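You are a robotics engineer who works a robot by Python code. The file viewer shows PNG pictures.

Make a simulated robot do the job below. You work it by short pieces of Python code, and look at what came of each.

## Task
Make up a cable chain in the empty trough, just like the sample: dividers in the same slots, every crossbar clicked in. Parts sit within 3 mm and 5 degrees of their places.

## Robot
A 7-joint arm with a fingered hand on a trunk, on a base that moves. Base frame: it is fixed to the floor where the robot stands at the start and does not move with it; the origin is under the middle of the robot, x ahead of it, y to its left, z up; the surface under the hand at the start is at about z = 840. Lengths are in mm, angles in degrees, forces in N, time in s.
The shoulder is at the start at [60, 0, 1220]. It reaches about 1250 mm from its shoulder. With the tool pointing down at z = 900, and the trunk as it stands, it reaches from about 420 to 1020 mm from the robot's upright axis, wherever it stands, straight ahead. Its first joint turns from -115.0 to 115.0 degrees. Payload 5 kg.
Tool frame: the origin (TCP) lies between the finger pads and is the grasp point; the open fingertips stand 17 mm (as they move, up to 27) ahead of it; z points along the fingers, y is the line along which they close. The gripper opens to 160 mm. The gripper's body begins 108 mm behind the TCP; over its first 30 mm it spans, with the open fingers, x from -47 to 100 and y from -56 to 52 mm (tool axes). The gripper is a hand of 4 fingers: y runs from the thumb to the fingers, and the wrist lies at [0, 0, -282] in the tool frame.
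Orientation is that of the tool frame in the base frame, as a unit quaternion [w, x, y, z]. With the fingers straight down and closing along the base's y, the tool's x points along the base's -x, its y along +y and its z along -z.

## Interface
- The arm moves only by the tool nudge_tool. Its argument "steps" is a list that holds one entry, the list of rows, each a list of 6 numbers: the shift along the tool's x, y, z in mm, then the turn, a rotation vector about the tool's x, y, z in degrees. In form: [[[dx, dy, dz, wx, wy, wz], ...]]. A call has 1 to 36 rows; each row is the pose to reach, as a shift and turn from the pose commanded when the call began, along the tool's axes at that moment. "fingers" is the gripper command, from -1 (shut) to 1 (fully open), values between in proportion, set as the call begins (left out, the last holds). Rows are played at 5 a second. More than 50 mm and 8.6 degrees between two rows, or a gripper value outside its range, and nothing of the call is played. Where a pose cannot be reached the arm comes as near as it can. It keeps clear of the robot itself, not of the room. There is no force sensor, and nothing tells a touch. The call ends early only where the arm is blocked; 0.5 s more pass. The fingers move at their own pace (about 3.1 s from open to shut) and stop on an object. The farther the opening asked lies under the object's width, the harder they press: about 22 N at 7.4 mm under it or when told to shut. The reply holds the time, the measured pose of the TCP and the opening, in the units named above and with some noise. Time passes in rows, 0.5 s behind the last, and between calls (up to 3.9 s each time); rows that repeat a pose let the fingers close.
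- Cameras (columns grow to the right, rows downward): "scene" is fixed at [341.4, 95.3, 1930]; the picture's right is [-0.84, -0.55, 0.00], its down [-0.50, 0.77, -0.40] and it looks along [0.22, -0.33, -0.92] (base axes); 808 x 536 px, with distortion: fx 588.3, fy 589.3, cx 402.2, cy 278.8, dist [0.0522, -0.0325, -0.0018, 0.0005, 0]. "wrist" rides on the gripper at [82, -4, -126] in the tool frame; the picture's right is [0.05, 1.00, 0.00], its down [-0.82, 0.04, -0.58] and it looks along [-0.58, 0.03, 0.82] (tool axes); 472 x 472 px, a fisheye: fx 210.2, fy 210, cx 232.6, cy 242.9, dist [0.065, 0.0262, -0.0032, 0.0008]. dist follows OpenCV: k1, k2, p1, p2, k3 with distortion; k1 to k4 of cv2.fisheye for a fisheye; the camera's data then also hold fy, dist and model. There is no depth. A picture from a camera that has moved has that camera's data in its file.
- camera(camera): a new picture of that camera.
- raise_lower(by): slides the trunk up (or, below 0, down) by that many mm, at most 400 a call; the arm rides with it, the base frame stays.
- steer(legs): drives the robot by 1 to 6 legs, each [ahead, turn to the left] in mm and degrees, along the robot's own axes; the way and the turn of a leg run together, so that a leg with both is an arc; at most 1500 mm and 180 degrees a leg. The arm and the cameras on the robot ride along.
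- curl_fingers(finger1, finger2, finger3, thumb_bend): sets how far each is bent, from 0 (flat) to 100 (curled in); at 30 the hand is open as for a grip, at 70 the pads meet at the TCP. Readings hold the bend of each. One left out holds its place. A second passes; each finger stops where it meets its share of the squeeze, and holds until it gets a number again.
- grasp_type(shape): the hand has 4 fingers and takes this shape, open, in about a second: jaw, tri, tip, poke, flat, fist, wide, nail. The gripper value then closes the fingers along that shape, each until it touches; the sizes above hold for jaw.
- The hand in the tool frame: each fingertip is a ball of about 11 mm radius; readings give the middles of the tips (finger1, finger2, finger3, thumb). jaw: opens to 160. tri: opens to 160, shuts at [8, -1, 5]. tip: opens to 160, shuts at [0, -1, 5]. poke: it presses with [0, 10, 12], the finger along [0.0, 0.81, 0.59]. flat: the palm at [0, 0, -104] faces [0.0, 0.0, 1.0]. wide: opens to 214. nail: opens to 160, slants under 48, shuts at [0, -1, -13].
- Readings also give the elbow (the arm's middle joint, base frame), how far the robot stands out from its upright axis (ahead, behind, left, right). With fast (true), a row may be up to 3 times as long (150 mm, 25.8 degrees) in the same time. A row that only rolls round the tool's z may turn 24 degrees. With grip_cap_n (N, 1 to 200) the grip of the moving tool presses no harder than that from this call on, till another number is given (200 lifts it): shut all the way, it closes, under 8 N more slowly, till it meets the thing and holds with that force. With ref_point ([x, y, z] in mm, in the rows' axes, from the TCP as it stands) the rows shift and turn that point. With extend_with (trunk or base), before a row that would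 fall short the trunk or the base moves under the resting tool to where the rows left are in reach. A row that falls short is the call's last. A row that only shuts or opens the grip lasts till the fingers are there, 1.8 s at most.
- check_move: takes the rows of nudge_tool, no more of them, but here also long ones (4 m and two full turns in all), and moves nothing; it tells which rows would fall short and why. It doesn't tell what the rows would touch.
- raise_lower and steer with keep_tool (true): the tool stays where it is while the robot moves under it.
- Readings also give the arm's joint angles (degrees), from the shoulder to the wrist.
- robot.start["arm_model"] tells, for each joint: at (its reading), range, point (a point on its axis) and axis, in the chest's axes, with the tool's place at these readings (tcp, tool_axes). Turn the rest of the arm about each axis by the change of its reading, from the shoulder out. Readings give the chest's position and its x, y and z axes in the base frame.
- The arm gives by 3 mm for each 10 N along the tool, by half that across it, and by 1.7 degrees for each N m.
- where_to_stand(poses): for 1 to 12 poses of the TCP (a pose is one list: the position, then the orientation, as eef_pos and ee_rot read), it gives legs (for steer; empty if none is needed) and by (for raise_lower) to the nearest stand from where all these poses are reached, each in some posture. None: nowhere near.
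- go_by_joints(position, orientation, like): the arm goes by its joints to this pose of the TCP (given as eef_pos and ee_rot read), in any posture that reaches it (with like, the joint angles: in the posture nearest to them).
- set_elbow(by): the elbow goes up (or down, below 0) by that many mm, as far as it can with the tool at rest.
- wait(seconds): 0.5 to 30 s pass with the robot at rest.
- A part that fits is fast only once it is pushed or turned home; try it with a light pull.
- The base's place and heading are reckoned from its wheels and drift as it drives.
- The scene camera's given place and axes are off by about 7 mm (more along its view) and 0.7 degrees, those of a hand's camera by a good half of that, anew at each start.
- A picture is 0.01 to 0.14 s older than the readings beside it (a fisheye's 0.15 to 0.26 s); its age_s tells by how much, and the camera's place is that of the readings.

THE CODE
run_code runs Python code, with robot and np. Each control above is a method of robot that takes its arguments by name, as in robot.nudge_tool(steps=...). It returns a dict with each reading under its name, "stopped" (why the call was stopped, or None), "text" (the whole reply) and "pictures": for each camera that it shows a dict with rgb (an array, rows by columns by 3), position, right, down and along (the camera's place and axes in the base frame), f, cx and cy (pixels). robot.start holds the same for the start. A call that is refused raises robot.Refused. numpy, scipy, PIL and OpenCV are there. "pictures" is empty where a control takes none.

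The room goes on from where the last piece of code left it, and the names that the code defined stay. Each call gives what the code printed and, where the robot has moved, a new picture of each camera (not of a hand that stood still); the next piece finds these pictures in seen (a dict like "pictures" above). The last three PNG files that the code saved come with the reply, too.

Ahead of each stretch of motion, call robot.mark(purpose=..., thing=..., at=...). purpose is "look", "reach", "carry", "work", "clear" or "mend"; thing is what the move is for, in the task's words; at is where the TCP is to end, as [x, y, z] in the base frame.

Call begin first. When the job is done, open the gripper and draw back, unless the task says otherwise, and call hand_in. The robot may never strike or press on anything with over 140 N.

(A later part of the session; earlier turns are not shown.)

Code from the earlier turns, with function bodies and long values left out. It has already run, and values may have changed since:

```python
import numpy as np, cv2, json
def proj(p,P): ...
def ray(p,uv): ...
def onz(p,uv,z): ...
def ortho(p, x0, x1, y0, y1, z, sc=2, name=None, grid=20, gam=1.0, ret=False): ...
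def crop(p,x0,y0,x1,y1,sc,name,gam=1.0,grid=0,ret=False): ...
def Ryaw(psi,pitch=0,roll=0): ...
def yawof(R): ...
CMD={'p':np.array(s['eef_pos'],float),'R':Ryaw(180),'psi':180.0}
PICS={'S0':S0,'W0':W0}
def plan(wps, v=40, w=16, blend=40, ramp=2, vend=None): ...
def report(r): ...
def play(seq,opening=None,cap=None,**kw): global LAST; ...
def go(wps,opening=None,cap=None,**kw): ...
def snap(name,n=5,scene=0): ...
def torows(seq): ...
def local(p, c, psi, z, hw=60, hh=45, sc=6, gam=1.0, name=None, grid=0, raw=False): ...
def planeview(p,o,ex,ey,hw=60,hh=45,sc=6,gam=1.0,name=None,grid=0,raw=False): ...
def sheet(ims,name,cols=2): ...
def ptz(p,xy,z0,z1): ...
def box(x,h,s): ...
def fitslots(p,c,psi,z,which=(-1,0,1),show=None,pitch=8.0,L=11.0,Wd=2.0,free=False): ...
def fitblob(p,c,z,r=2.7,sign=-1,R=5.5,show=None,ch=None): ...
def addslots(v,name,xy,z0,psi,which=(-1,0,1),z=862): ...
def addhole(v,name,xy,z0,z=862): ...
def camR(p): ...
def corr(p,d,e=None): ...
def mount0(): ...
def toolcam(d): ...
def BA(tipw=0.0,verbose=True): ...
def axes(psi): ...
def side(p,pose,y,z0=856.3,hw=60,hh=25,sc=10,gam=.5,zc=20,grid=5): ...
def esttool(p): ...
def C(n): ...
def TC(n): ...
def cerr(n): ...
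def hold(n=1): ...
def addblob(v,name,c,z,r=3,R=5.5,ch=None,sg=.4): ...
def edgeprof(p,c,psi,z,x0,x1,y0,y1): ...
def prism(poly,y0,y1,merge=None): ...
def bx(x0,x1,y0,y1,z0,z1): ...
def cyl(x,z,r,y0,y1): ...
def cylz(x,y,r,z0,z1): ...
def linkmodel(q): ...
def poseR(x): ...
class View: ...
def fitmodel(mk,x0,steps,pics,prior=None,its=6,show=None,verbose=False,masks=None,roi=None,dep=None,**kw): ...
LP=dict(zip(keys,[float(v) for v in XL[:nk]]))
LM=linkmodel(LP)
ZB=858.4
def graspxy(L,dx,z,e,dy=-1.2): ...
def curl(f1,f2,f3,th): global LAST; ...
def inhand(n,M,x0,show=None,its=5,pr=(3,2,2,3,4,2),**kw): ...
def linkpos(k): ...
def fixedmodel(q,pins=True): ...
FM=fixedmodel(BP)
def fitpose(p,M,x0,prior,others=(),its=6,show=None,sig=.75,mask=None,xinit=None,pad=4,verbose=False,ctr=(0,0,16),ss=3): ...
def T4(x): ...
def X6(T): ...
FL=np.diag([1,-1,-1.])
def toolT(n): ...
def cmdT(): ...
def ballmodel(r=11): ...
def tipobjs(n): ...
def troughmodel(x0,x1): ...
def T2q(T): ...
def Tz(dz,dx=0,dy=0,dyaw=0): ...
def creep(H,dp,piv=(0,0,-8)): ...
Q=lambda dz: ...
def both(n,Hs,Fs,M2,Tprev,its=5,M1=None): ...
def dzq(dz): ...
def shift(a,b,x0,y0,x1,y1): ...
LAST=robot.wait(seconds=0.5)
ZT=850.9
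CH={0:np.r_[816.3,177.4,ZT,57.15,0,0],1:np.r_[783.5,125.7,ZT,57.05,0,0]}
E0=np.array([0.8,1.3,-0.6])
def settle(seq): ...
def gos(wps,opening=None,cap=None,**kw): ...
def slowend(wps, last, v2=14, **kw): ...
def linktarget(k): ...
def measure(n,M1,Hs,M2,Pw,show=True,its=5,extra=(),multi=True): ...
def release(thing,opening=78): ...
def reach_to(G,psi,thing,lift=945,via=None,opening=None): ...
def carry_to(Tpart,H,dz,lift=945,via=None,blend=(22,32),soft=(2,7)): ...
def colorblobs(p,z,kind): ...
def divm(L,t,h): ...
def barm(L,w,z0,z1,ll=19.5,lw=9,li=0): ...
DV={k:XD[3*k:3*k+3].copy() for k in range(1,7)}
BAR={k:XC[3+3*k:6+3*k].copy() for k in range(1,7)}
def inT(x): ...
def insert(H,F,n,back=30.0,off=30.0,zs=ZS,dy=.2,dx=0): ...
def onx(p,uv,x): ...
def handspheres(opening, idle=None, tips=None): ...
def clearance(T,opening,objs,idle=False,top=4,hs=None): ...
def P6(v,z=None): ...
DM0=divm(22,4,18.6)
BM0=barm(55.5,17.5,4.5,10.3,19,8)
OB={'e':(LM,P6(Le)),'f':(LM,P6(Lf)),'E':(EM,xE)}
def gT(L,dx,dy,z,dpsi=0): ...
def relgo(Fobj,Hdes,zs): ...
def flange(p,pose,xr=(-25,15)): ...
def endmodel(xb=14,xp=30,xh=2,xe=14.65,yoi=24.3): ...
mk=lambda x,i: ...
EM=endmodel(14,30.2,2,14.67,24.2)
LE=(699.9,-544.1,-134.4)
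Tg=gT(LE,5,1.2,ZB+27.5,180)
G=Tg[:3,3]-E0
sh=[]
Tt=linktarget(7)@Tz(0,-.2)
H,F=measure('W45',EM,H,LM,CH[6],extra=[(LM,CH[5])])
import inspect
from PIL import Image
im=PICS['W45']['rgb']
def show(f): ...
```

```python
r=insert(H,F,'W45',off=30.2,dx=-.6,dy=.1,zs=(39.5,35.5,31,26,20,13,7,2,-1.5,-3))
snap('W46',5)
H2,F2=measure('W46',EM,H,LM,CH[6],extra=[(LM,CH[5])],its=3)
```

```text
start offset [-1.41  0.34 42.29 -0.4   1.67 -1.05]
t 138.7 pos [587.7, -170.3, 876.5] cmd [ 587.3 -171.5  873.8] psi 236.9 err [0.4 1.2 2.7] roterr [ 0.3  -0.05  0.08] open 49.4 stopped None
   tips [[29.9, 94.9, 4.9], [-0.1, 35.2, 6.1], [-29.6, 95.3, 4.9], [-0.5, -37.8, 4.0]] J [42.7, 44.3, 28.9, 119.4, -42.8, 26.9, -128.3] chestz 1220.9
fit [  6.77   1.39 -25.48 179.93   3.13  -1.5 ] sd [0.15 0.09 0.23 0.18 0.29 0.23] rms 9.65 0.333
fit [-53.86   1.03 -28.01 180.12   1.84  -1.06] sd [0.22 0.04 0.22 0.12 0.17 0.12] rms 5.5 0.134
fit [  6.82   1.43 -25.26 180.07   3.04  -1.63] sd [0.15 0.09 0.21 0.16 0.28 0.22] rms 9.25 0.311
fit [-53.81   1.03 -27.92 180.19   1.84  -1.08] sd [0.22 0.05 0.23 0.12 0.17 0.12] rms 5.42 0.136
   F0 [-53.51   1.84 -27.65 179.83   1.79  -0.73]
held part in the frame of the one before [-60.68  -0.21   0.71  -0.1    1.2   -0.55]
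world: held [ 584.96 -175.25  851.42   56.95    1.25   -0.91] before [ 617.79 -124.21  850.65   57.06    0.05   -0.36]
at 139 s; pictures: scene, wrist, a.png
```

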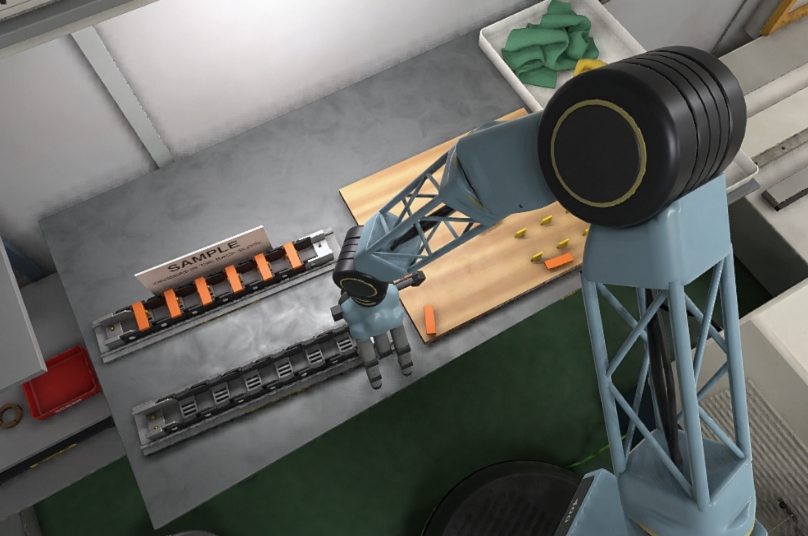

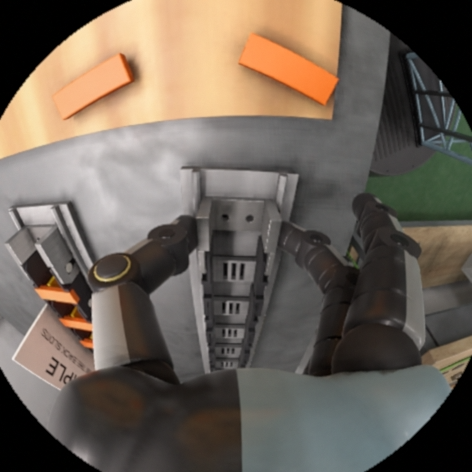

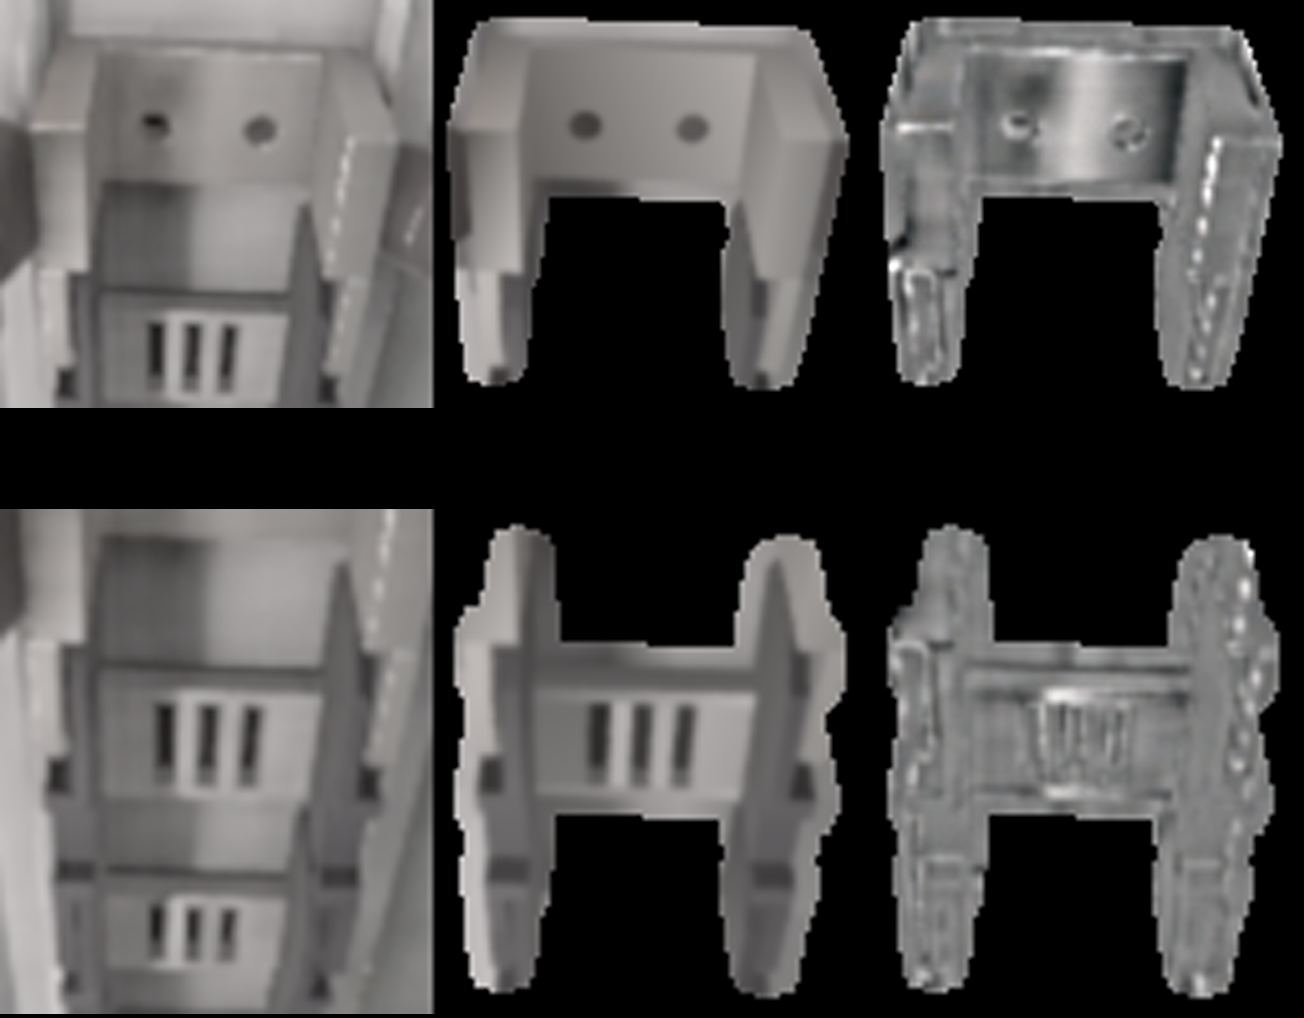

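```python
CH[7]=np.array([585.3,-175.0,ZT,56.9,0,0]) if isinstance(CH,dict) else None
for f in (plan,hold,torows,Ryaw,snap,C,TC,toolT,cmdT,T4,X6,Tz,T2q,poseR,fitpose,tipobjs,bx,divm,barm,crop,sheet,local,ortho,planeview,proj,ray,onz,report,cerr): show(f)
```

```text
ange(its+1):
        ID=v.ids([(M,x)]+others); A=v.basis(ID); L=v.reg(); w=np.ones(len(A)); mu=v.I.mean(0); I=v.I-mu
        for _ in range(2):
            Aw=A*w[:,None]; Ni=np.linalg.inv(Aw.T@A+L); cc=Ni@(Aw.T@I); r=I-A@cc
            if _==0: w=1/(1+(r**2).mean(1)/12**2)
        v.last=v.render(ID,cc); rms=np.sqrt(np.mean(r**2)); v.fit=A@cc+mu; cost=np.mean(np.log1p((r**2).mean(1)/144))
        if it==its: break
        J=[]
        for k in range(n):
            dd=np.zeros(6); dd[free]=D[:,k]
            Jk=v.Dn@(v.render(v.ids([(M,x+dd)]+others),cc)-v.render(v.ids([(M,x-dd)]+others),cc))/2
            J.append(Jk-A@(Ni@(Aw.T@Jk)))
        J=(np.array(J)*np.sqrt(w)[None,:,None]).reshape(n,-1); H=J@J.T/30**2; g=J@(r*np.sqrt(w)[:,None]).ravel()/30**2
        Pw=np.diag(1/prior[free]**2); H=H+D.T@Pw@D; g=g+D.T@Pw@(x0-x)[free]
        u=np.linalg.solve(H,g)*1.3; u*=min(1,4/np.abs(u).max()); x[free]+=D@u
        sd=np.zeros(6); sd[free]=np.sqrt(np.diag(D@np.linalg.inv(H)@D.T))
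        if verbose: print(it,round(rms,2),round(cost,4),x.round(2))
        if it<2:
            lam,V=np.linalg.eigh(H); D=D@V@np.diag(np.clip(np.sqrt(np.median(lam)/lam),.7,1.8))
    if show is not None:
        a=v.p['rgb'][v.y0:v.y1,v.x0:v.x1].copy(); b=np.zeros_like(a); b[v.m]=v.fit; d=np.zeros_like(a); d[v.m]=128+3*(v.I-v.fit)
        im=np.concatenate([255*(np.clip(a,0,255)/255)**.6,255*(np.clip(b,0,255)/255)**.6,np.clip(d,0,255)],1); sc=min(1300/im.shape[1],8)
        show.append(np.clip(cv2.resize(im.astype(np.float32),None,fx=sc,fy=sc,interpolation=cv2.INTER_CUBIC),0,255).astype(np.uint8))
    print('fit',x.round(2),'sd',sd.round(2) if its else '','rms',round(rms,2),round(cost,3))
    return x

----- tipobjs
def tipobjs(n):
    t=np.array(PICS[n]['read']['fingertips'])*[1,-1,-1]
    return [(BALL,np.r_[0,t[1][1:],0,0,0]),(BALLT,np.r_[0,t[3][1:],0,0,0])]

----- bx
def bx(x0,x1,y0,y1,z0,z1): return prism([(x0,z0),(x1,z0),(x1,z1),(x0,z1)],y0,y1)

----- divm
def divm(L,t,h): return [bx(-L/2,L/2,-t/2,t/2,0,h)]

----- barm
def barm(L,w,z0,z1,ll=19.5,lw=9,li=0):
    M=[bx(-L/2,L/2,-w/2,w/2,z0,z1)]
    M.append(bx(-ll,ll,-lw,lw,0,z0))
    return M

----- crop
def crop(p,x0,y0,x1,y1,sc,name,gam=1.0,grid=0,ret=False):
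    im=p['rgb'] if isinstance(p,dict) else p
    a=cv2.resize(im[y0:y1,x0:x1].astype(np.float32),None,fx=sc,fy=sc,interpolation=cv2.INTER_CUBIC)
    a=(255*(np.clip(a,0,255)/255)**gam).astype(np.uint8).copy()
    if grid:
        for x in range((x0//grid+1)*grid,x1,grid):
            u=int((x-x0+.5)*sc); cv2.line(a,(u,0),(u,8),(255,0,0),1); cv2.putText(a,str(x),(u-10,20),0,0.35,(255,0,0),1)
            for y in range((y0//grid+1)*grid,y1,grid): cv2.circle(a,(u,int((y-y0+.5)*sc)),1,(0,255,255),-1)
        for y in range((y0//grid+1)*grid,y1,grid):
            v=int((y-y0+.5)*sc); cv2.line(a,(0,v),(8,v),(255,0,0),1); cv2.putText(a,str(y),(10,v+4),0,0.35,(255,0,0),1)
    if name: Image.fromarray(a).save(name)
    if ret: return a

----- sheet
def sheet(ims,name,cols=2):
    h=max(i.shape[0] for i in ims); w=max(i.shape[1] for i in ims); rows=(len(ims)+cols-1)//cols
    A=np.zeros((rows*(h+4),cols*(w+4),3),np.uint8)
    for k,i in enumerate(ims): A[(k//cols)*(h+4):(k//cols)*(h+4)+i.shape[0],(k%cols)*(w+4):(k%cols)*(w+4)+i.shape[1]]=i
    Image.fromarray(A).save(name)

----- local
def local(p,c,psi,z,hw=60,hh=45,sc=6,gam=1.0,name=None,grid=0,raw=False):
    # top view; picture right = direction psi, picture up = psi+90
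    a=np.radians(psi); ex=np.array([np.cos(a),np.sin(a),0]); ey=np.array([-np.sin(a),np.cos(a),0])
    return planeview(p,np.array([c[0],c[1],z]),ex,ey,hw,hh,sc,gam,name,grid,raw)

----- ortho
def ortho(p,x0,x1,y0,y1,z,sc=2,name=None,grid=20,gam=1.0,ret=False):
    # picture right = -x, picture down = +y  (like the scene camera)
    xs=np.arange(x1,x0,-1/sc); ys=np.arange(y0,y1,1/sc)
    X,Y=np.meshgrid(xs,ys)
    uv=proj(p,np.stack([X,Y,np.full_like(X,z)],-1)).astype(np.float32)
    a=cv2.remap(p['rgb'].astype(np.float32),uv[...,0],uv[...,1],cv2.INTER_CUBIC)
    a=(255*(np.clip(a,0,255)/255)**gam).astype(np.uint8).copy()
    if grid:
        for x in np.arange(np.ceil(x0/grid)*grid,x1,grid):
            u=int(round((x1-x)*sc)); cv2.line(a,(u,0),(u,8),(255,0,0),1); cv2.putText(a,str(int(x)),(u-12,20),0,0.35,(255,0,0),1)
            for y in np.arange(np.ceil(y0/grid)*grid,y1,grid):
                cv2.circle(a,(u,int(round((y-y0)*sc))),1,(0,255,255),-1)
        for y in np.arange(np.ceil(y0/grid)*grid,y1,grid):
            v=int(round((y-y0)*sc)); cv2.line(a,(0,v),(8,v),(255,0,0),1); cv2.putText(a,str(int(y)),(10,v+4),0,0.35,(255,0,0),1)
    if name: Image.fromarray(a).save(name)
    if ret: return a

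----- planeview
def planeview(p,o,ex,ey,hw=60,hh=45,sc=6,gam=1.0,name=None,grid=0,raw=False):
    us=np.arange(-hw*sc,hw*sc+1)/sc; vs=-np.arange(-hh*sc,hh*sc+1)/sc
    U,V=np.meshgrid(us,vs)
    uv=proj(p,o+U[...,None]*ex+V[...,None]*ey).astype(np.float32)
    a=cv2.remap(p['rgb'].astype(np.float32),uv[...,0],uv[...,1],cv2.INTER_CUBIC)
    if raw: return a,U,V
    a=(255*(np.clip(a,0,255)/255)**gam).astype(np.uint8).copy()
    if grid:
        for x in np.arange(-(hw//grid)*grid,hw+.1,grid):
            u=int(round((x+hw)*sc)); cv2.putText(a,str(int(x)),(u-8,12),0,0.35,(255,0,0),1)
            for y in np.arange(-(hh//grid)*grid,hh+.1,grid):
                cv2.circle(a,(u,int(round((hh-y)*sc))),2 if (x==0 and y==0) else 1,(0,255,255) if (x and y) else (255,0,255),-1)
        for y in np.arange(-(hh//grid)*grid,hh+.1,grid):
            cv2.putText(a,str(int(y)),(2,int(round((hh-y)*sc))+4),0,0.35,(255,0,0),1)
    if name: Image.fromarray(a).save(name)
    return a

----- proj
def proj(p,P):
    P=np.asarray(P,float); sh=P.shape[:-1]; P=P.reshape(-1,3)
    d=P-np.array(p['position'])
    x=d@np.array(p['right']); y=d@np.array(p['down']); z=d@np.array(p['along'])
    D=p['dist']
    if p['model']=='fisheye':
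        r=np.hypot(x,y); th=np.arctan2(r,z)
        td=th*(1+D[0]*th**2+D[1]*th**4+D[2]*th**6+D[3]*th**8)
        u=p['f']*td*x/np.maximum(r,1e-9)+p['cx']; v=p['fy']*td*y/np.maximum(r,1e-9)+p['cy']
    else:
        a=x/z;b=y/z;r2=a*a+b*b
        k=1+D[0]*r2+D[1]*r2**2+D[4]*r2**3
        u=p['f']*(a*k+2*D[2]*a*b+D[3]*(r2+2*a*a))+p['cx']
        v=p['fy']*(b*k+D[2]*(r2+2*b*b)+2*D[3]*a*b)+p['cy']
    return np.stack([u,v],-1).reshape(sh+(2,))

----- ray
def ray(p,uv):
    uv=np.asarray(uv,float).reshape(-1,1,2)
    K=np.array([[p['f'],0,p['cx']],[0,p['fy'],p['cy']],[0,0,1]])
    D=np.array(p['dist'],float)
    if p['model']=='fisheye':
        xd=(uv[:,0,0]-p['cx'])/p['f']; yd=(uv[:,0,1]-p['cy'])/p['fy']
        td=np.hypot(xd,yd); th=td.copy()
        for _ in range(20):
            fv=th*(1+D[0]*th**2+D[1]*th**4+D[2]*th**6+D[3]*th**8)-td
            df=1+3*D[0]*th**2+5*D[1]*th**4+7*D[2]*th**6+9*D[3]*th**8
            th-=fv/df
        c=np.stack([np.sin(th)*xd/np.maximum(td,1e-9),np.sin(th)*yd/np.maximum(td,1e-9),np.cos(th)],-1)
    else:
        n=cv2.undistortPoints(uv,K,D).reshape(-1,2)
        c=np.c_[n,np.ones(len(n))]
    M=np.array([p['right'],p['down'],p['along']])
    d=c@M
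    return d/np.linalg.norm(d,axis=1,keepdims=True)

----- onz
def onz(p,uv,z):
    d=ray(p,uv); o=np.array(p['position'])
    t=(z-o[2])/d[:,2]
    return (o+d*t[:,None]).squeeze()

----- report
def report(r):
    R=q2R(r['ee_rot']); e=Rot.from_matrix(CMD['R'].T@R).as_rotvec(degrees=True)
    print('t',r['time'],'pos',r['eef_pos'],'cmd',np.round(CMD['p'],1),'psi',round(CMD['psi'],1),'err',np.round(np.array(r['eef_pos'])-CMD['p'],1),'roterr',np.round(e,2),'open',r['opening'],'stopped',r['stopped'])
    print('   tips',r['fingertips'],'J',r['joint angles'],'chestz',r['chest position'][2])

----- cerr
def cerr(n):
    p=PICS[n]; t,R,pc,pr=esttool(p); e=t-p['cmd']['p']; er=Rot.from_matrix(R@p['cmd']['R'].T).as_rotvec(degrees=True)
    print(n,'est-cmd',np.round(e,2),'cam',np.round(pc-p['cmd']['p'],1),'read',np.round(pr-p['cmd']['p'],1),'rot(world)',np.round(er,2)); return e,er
at 139 s; pictures: none, as the robot has not moved
```

```python
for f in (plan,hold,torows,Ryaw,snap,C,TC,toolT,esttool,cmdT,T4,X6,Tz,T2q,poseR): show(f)
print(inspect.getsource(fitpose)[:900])
print(type(CH), DV, BAR, list(OB.keys()), E0, DM0[0]['V'].max(0), BM0[0]['V'].max(0))
```

```text
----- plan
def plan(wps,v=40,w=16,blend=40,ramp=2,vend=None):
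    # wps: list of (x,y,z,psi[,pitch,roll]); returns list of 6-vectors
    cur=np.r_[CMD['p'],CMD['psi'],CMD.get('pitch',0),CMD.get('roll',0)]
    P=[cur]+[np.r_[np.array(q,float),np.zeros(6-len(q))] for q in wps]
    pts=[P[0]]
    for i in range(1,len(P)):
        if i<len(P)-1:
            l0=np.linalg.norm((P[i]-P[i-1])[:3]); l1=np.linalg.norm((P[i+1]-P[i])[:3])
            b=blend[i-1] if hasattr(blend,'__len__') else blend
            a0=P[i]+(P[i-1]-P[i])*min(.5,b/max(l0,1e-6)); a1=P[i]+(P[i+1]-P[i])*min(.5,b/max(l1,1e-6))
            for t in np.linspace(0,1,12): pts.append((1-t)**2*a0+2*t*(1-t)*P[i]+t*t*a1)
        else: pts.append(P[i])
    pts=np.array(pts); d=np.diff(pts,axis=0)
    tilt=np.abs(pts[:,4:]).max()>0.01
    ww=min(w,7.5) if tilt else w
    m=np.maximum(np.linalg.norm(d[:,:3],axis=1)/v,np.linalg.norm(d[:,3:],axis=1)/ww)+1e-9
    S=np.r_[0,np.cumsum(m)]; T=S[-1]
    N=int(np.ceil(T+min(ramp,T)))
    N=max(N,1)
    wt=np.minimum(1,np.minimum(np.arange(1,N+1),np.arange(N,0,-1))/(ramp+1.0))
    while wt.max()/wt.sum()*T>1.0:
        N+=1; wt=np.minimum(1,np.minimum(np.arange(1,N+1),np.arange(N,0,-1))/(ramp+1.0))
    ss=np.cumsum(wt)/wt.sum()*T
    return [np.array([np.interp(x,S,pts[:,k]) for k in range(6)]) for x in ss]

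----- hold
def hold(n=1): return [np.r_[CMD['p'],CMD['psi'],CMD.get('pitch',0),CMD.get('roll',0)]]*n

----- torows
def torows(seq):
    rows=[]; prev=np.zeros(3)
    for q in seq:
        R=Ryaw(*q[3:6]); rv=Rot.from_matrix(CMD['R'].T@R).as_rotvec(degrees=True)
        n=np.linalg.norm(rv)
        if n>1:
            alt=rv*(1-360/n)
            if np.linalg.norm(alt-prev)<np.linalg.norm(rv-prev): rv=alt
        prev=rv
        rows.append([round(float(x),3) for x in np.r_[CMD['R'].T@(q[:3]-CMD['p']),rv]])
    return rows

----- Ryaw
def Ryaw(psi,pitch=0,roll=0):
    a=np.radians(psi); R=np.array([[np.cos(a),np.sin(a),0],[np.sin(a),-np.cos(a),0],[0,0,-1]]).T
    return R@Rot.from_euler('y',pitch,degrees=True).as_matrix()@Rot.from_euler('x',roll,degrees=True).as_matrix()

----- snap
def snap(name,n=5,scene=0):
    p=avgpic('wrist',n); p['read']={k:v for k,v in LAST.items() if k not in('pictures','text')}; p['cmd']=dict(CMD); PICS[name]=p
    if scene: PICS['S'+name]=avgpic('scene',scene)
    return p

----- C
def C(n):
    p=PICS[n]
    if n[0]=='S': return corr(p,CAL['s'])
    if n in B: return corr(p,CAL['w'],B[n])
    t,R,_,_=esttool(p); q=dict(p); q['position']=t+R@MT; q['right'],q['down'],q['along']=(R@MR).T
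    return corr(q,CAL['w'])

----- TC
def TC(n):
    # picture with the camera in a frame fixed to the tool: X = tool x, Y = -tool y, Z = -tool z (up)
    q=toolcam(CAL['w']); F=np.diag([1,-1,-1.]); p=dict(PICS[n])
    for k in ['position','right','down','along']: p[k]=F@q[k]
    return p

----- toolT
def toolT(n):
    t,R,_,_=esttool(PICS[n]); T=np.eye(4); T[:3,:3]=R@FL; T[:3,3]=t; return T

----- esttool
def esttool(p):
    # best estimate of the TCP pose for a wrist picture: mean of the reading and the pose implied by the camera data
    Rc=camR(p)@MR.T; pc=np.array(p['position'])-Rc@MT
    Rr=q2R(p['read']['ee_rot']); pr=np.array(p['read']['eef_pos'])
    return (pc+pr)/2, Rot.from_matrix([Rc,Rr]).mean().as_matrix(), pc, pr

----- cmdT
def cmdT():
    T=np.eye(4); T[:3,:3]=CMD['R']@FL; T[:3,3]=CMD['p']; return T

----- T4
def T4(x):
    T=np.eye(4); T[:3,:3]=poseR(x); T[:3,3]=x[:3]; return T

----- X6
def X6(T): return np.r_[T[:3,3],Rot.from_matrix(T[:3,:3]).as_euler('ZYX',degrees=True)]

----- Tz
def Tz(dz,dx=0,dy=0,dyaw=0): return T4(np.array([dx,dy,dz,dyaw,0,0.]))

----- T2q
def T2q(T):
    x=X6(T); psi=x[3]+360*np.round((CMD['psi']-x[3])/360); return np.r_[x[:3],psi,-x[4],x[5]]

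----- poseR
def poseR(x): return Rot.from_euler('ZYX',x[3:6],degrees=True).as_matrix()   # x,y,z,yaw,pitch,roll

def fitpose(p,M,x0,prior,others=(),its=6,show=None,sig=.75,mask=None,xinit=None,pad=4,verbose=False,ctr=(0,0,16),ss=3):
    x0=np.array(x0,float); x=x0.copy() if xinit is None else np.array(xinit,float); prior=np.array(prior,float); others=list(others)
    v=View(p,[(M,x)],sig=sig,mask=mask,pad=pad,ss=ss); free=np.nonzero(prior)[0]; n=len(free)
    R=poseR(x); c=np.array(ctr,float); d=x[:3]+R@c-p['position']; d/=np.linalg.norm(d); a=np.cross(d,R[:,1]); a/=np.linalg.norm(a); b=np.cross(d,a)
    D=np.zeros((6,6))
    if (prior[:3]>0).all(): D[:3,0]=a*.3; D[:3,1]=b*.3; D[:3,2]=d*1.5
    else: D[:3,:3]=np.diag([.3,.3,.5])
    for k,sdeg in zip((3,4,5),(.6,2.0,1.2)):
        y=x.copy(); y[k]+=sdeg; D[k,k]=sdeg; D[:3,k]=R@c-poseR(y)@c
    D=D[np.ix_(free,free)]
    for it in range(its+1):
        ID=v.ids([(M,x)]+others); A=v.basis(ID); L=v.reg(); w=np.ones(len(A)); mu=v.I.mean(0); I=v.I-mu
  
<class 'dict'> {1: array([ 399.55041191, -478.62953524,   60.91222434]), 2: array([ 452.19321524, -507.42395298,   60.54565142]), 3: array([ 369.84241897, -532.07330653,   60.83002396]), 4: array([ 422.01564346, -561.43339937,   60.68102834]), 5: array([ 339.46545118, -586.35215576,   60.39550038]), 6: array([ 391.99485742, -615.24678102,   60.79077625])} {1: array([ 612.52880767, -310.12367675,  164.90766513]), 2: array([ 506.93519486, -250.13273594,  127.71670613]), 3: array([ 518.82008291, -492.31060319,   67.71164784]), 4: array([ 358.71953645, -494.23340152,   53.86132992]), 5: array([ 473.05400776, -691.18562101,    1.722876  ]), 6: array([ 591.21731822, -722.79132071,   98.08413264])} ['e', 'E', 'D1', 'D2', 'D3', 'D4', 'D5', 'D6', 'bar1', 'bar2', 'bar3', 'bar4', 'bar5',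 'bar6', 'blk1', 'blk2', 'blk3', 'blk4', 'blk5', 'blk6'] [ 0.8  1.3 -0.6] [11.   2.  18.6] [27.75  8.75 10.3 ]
at 139 s; pictures: none, as the robot has not moved
```

```python
for k in ('e','E'): OB.pop(k,None)
CHO={'L%d'%k:(LM,np.array(CH[k],float)) for k in range(1,7)}; CHO['F']=(FM,np.array(CH[0],float)); CHO['E']=(EM,np.array(CH[7],float))
def qT(q):
    T=np.eye(4); T[:3,:3]=Ryaw(*q[3:6])@FL; T[:3,3]=q[:3]; return T
def pinchpose(P,psi,pitch,roll,pc=(0,-1.2,5.0)):
    R=Ryaw(psi,pitch,roll); return np.r_[np.array(P,float)-R@np.array(pc),psi,pitch,roll]
for pitch,roll in ((0,-3.5),(-4,-4.5),(-6,-5)):
    for off in (0,.7):
        P=(T4(np.array(CH[3],float))@[0,-8+off,20.7,1])[:3]
        q=pinchpose(P,146.9,pitch,roll)
        print(pitch,roll,off,clearance(qT(q),20,CHO,top=5),clearance(qT(q),32,CHO,top=2))
for k in range(1,7):
    d=DV[k]; q=pinchpose([d[0],d[1],ZB+13.7],d[2]+90,-4,-4.5)
    o={n:v for n,v in OB.items() if n!='D%d'%k}
    print(k,clearance(qT(q),36,o,top=3),clearance(qT(q),20,o,idle=True,top=2))
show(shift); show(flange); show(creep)
print(LP)
```

```text
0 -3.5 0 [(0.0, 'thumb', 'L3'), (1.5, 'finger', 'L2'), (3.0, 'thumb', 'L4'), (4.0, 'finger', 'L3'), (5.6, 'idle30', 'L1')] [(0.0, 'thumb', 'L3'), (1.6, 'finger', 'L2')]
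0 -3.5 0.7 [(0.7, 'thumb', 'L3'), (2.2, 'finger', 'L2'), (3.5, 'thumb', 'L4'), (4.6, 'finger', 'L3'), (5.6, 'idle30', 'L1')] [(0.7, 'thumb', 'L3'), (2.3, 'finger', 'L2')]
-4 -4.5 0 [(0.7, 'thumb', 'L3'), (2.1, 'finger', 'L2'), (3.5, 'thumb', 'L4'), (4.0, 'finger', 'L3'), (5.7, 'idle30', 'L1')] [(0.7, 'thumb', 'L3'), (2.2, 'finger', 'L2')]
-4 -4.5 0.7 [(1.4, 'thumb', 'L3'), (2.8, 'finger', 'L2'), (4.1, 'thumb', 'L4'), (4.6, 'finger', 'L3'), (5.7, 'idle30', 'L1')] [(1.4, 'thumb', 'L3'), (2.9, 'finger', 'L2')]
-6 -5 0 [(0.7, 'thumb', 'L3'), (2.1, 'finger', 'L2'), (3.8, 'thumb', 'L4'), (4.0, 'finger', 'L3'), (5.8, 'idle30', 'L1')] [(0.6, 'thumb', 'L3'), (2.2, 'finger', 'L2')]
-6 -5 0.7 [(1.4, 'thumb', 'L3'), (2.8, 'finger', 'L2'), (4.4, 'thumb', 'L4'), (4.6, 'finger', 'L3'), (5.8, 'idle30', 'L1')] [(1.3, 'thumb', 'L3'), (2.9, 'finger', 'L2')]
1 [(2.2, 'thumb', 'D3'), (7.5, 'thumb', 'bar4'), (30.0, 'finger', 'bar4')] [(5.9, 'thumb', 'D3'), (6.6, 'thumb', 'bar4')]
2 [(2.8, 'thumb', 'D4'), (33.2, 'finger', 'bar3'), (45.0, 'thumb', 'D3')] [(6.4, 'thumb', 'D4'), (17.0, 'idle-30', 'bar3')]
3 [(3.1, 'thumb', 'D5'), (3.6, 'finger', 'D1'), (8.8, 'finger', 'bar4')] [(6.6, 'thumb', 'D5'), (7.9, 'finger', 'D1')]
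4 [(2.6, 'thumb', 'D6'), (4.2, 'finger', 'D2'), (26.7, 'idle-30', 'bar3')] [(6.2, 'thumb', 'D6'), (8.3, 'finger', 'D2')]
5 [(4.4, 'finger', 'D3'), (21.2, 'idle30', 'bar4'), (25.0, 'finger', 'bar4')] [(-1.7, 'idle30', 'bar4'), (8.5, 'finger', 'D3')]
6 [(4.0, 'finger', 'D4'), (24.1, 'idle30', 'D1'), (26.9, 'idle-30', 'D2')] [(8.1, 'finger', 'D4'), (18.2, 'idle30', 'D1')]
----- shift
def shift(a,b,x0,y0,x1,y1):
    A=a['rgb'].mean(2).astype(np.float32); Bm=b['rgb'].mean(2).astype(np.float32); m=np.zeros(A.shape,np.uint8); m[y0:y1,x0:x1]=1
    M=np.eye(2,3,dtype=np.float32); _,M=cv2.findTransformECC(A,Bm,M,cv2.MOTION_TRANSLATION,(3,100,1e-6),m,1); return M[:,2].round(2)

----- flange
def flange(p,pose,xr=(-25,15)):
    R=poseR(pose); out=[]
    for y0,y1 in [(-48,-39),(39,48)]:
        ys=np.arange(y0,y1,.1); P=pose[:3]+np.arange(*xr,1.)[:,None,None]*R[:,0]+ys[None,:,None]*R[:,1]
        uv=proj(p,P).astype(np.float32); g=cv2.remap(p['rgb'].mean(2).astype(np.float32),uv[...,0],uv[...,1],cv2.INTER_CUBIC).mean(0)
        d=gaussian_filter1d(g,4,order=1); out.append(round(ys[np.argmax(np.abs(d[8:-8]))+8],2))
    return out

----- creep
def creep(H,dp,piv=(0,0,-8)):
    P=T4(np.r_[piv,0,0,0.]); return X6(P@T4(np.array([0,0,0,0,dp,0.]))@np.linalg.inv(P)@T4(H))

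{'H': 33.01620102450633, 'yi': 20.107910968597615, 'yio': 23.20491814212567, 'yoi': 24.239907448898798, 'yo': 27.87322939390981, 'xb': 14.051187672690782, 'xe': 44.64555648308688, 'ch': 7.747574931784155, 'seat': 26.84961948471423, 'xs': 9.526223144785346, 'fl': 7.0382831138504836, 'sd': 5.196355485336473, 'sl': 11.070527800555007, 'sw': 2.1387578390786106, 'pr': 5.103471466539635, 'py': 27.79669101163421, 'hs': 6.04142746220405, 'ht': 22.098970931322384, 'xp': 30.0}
at 139 s; pictures: none, as the robot has not moved
```

```python
PIT,ROL=-4,-4.5
def divpose(k,dz=0):
    d=DV[k]; psi=d[2]+90; a=np.radians(psi)
    return pinchpose([d[0]+.7*np.cos(a),d[1]+.7*np.sin(a),ZB+13.7+dz],psi,PIT,ROL)
p=hold()[0]
robot.mark(purpose='clear',thing='moving-end bracket',at=[round(p[0]),round(p[1]),925])
up=p.copy(); up[2]=922
r=play(hold(1)+plan([up],v=22,ramp=1),opening=70)
q=divpose(2,22); b=q.copy(); b[2]=945
a=hold()[0].copy(); a[2]=945
seq=settle(plan([a,b,q],blend=[22,32],ramp=2))
print(len(seq)); print(robot.check_move(steps=[torows(seq)])['text'][:300])
robot.mark(purpose='reach',thing='divider',at=[round(float(g)) for g in divpose(2)[:3]])
r=play(seq,opening=31)
snap('W47',6); cerr('W47'); print(r['bend'])
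```

```text
t 141.7 pos [587.7, -170.4, 922.8] cmd [ 587.3 -171.5  922. ] psi 236.9 err [0.4 1.1 0.8] roterr [ 0.04 -0.06  0.09] open 70.4 stopped None
   tips [[30.3, 124.8, -14.6], [0.2, 45.3, 5.5], [-30.6, 124.5, -14.9], [-0.4, -47.7, 5.0]] J [46.4, 40.5, 33.6, 119.8, -39.0, 31.4, -131.6] chestz 1220.7
16
every row is in reach
fingertips at the last pose, as now bent (base frame): [[485.0, -382.0, 921.0], [474.0, -466.0, 896.0], [537.0, -411.0, 926.0], [429.0, -547.0, 891.0]]
t 145.2 pos [452.2, -505.0, 898.4] cmd [ 451.7 -506.2  899.2] psi 150.5 err [ 0.5  1.2 -0.8] roterr [-0.32  0.05  0.18] open 30.7 stopped None
   tips [[29.9, 123.7, -15.3], [-0.4, 24.9, 6.6], [-30.6, 124.5, -14.9], [0.3, -27.9, 3.2]] J [69.1, 44.0, 18.5, 108.3, -14.1, 28.5, -104.1] chestz 1220.7
W47 est-cmd [ 1.03  1.53 -1.04] cam [ 1.5  1.8 -1.3] read [ 0.5  1.2 -0.8] rot(world) [ 0.28 -0.1  -0.08]
[2.0, 63.0, 1.0, 62.0]
at 145 s; pictures: scene, wrist
```

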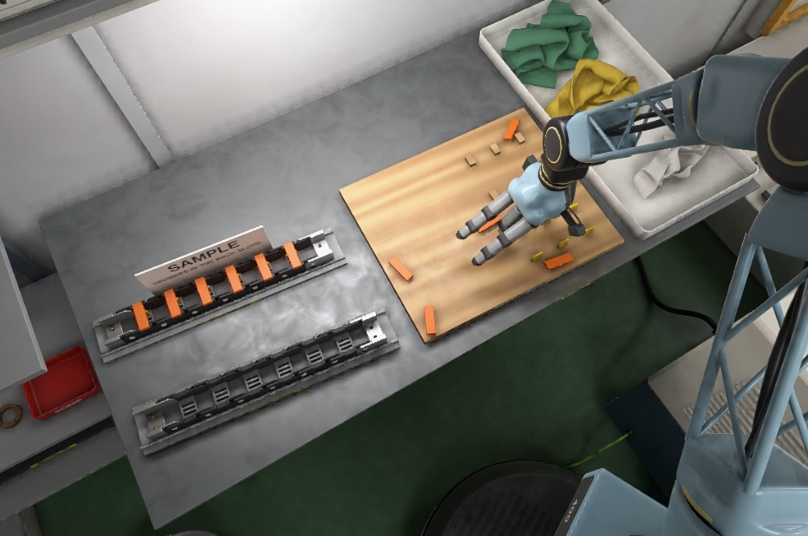

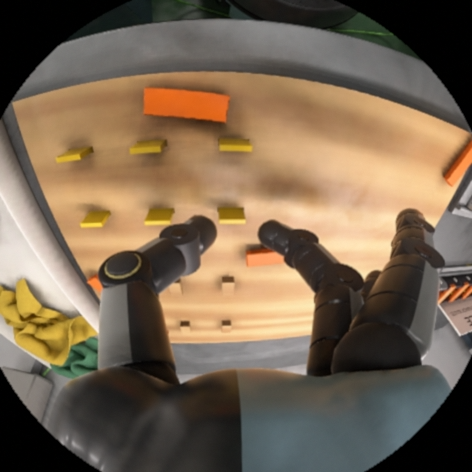

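```python
n='W47'; p=C(n); Tw=toolT(n)
a=crop(p,135,190,295,260,8,None,gam=.8,ret=True)
sh=[]
res={}
for k in (2,4,1):
    d=DV[k]; x0=np.array([d[0],d[1],ZB,d[2],0,0])
    res[k]=fitpose(p,DM0,x0,[2,2,0,3,0,0],its=5,show=sh,ctr=(0,0,9))
    print(k,(res[k]-x0).round(2),'in tool',X6(np.linalg.inv(Tw)@T4(res[k])).round(2))
sheet([a]+sh[:2],'a.png',1)
```

```text
fit [ 451.7  -507.8   858.4    61.11    0.      0.  ] sd [0.08 0.1  0.   0.47 0.   0.  ] rms 4.93 0.115
2 [-0.49 -0.37  0.    0.56  0.    0.  ] in tool [  2.06   6.51 -39.27 -89.34   4.75   4.  ]
fit [ 422.51 -560.94  858.4    60.51    0.      0.  ] sd [0.08 0.13 0.   0.52 0.   0.  ] rms 6.11 0.145
4 [ 0.5   0.49  0.   -0.17  0.    0.  ] in tool [  1.24  66.93 -34.26 -89.93   4.79   3.95]
fit [ 399.93 -479.28  858.4    60.87    0.      0.  ] sd [0.12 0.18 0.   0.61 0.   0.  ] rms 3.96 0.088
1 [ 0.38 -0.65  0.   -0.04  0.    0.  ] in tool [ 61.03   6.89 -35.16 -89.58   4.77   3.98]
at 145 s; pictures: a.png
```

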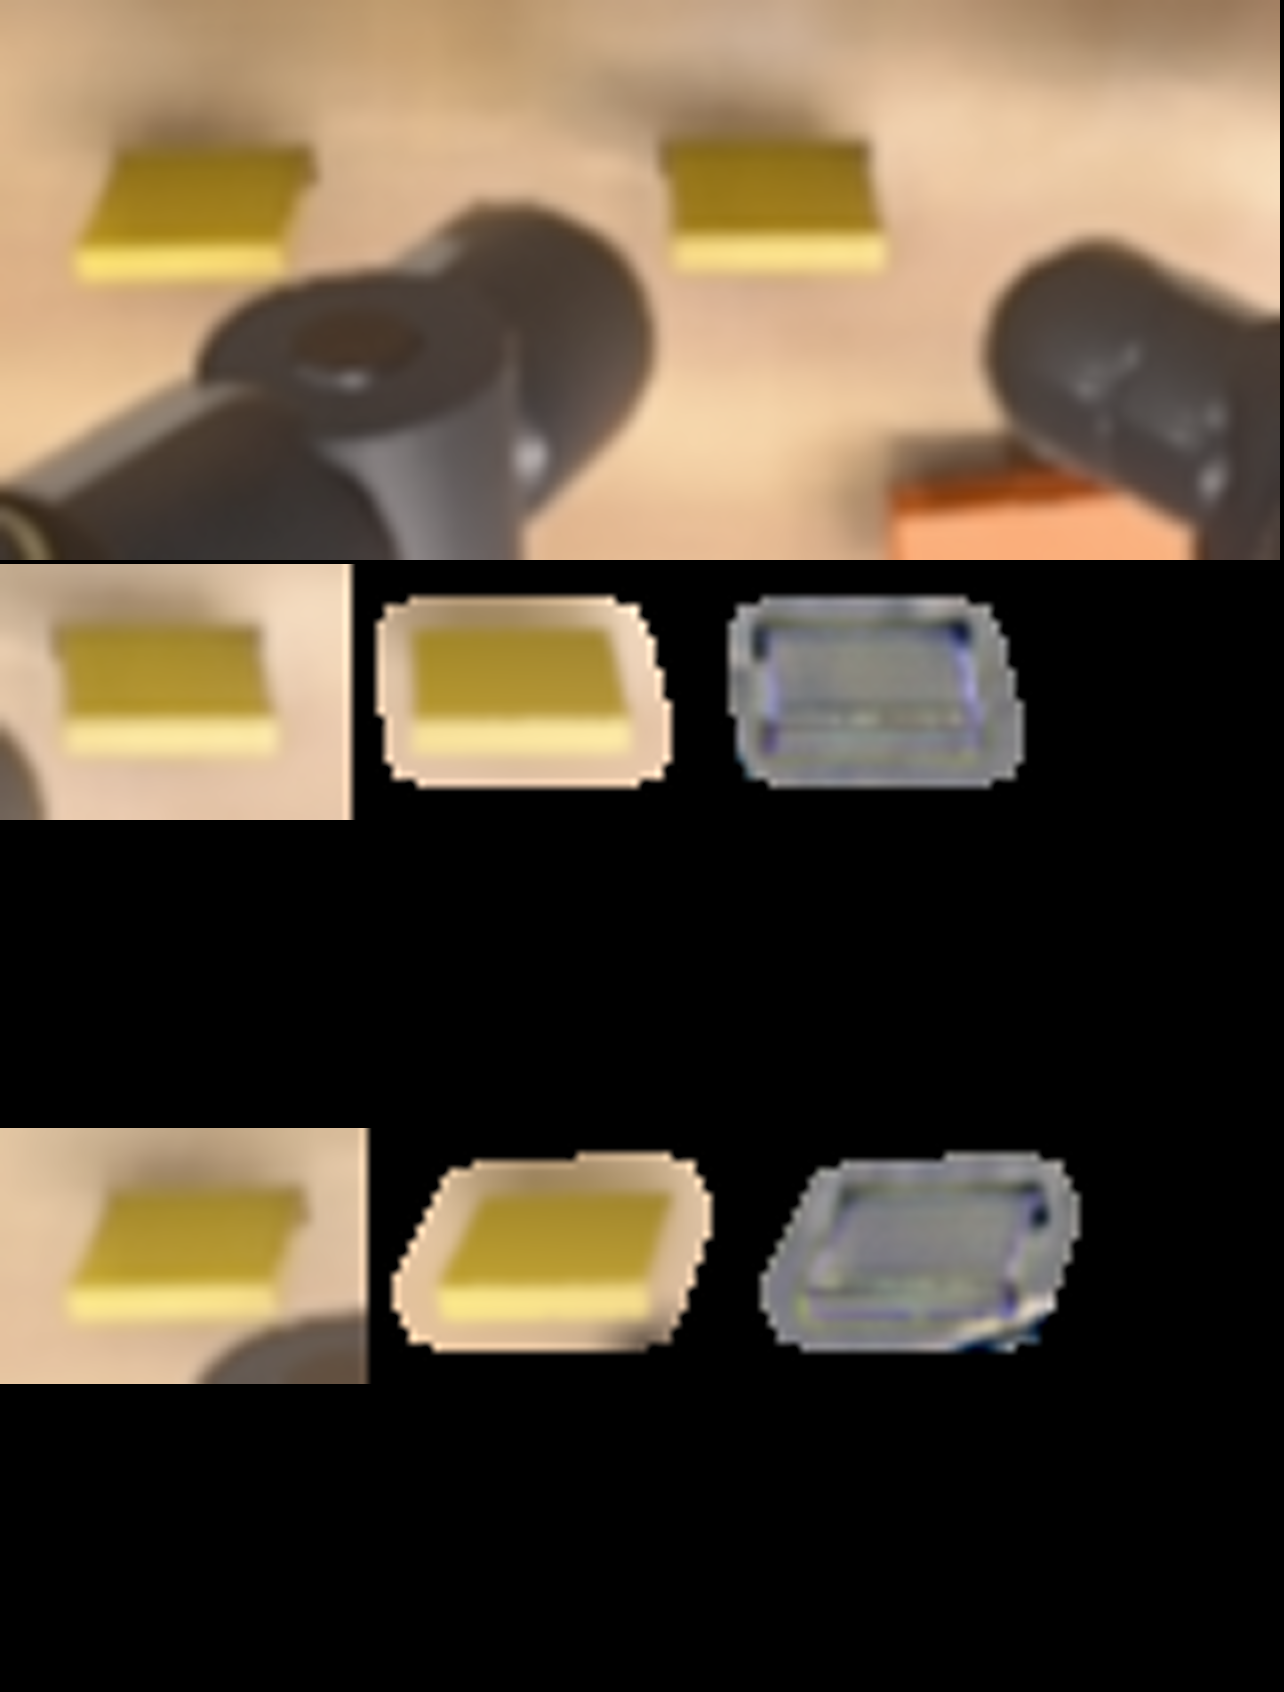

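```python
def divgrasp(n,x,zc=13.7,off=.7):
    # commanded pose that puts the pinch centre on the divider whose world pose x was measured in picture n
    psi=x[3]+90; a=np.radians(psi)
    Tg=qT(pinchpose([x[0]+off*np.cos(a),x[1]+off*np.sin(a),ZB+zc],psi,PIT,ROL))
    return T2q(cmdT()@np.linalg.inv(toolT(n))@Tg)
x=res[2].copy(); x[3]=60.75
q=divgrasp('W47',x); print(q.round(2))
m=q.copy(); m[2]+=12
r=gos([m,q],v=11,blend=6,ramp=1)
snap('W48',8); cerr('W48')
crop(C('W48'),125,170,305,290,7,'a.png',gam=.8)
```

```text
[ 450.12 -508.21  878.22  150.85   -4.05   -4.2 ]
t 146.1 pos [451.2, -507.1, 879.3] cmd [ 450.1 -508.2  878.2] psi 150.8 err [1.1 1.1 1.1] roterr [ 0.14 -0.23  0.23] open 31.0 stopped None
   tips [[29.9, 123.7, -15.3], [-0.4, 24.9, 6.6], [-30.6, 124.5, -14.9], [0.3, -27.9, 3.2]] J [68.2, 45.6, 17.0, 108.4, -15.1, 26.2, -103.5] chestz 1220.8
W48 est-cmd [0.2  1.89 1.25] cam [-0.7  2.7  1.4] read [1.1 1.1 1.1] rot(world) [-0.29 -0.12 -0.28]
at 146 s; pictures: scene, wrist, a.png
```

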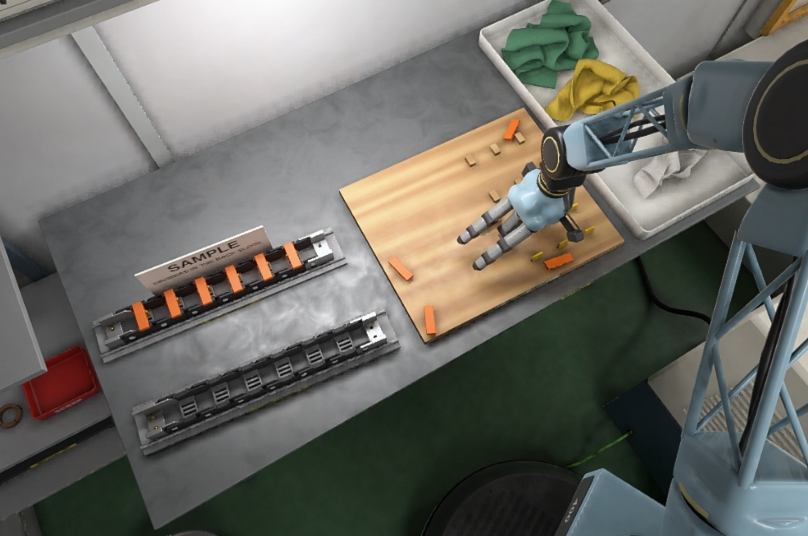

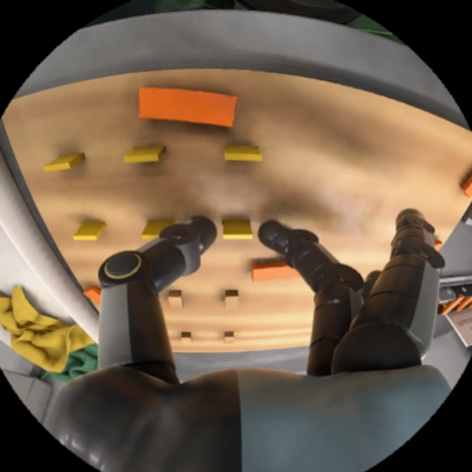

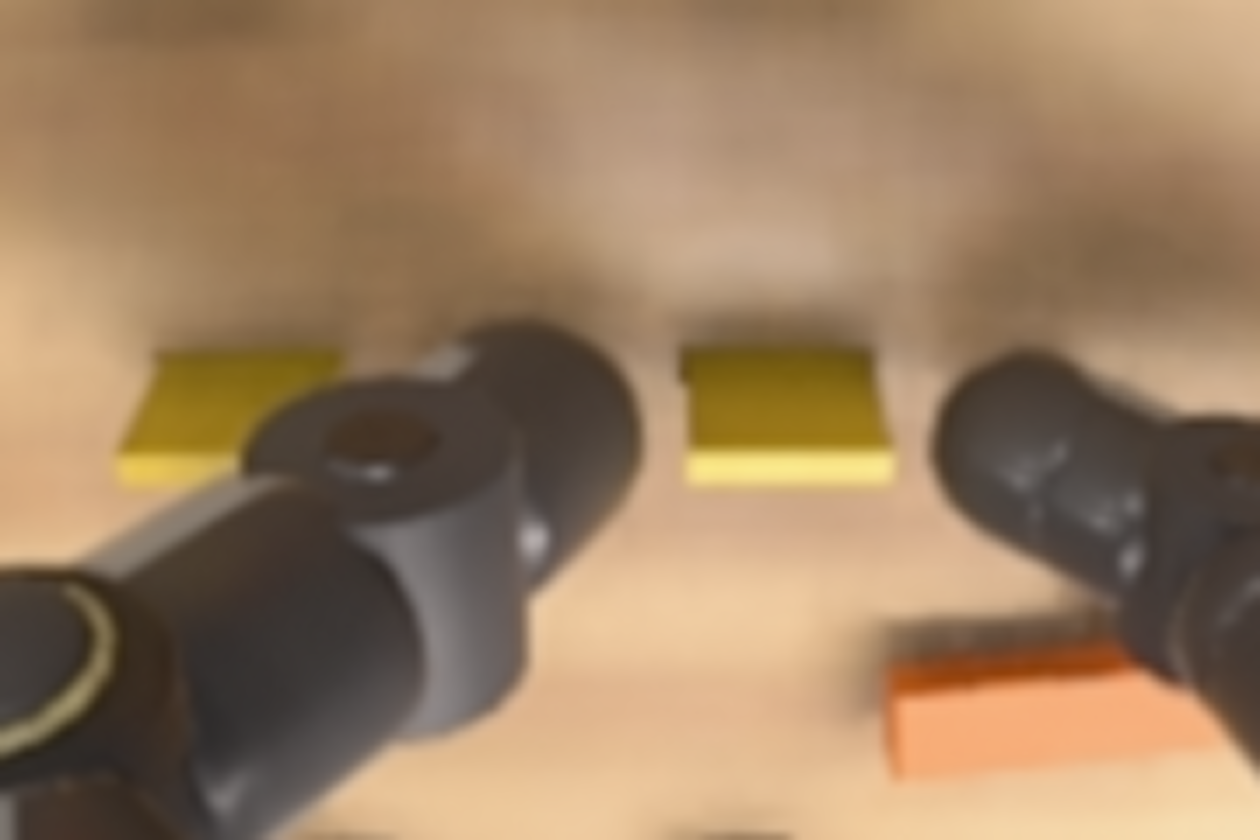

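```python
def gridM(L,t,h,Ls,ts,pa,pb,which=(1,2,3,4,5,6),dj=None):
    # frame: origin at divider 2's foot, x along the dividers' axis (to the fixed end), y toward the robot
    O=[]
    for k in which:
        i=(k-1)//2; j=k%2; c=np.array([-pa*i,pb*j]); e=np.zeros(2) if dj is None else dj[k-1]
        O.append(bx(c[0]+e[0]-L/2,c[0]+e[0]+L/2,c[1]+e[1]-t/2,c[1]+e[1]+t/2,0,h))
        O.append(bx(c[0]-Ls/2,c[0]+Ls/2,c[1]-ts/2,c[1]+ts/2,-.01,0.01))
    return O
def fingermask(n):
    im=PICS[n]['rgb']; m=(im.max(2)<120)&((im.max(2)-im.min(2))<30)
    m=cv2.morphologyEx(m.astype(np.uint8),cv2.MORPH_OPEN,np.ones((3,3),np.uint8))
    m=cv2.morphologyEx(m,cv2.MORPH_CLOSE,np.ones((9,9),np.uint8))
    return cv2.dilate(m,np.ones((5,5),np.uint8))>0
names=['W47','W48']
g0=np.array([451.7,-507.8,ZB,60.75,0,0])
P0=[X6(np.linalg.inv(toolT(n))@T4(g0)) for n in names]
x0=np.r_[21.3,4,18.6,23.3,4.8,61.7,60,P0[0],P0[1]]
mk=lambda x,i:[(gridM(*x[:7]),x[7+6*i:13+6*i])]
st=np.r_[.4,.3,.4,.5,.4,.2,.2,[.3,.3,.4,.25,.4,.4]*2]
pr=np.r_[1,.5,1,1,.5,.7,.05,[2,2,2,1,.5,.5]*2]
import time; t0=time.time(); sh=[]
xg,sd,rms=fitmodel(mk,x0,st,[TC(n) for n in names],prior=pr,its=6,show=sh,sig=.75,masks=[fingermask(n) for n in names],dep=lambda k,i:k<7 or (k-7)//6==i)
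print(time.time()-t0,rms); print(xg[:7].round(2),sd[:7].round(2))
for i in range(2): print(P0[i].round(2),xg[7+6*i:13+6*i].round(2),sd[7+6*i:13+6*i].round(2))
sheet(sh,'a.png',1)
```

```text
23.678925037384033 [3.25 2.95]
[21.69  4.   19.21 23.37  5.4  61.92 59.98] [0.09 0.05 0.13 0.15 0.17 0.08 0.04]
[  2.06   6.51 -39.27 -89.7    4.77   3.97] [  0.83   6.49 -42.11 -89.46   5.07   3.94] [0.1  0.08 0.19 0.05 0.11 0.15]
[ -0.35   2.09 -21.06 -89.83   4.     4.31] [ -0.79   1.65 -22.57 -89.62   4.27   4.41] [0.09 0.07 0.18 0.05 0.09 0.13]
at 146 s; pictures: a.png
```

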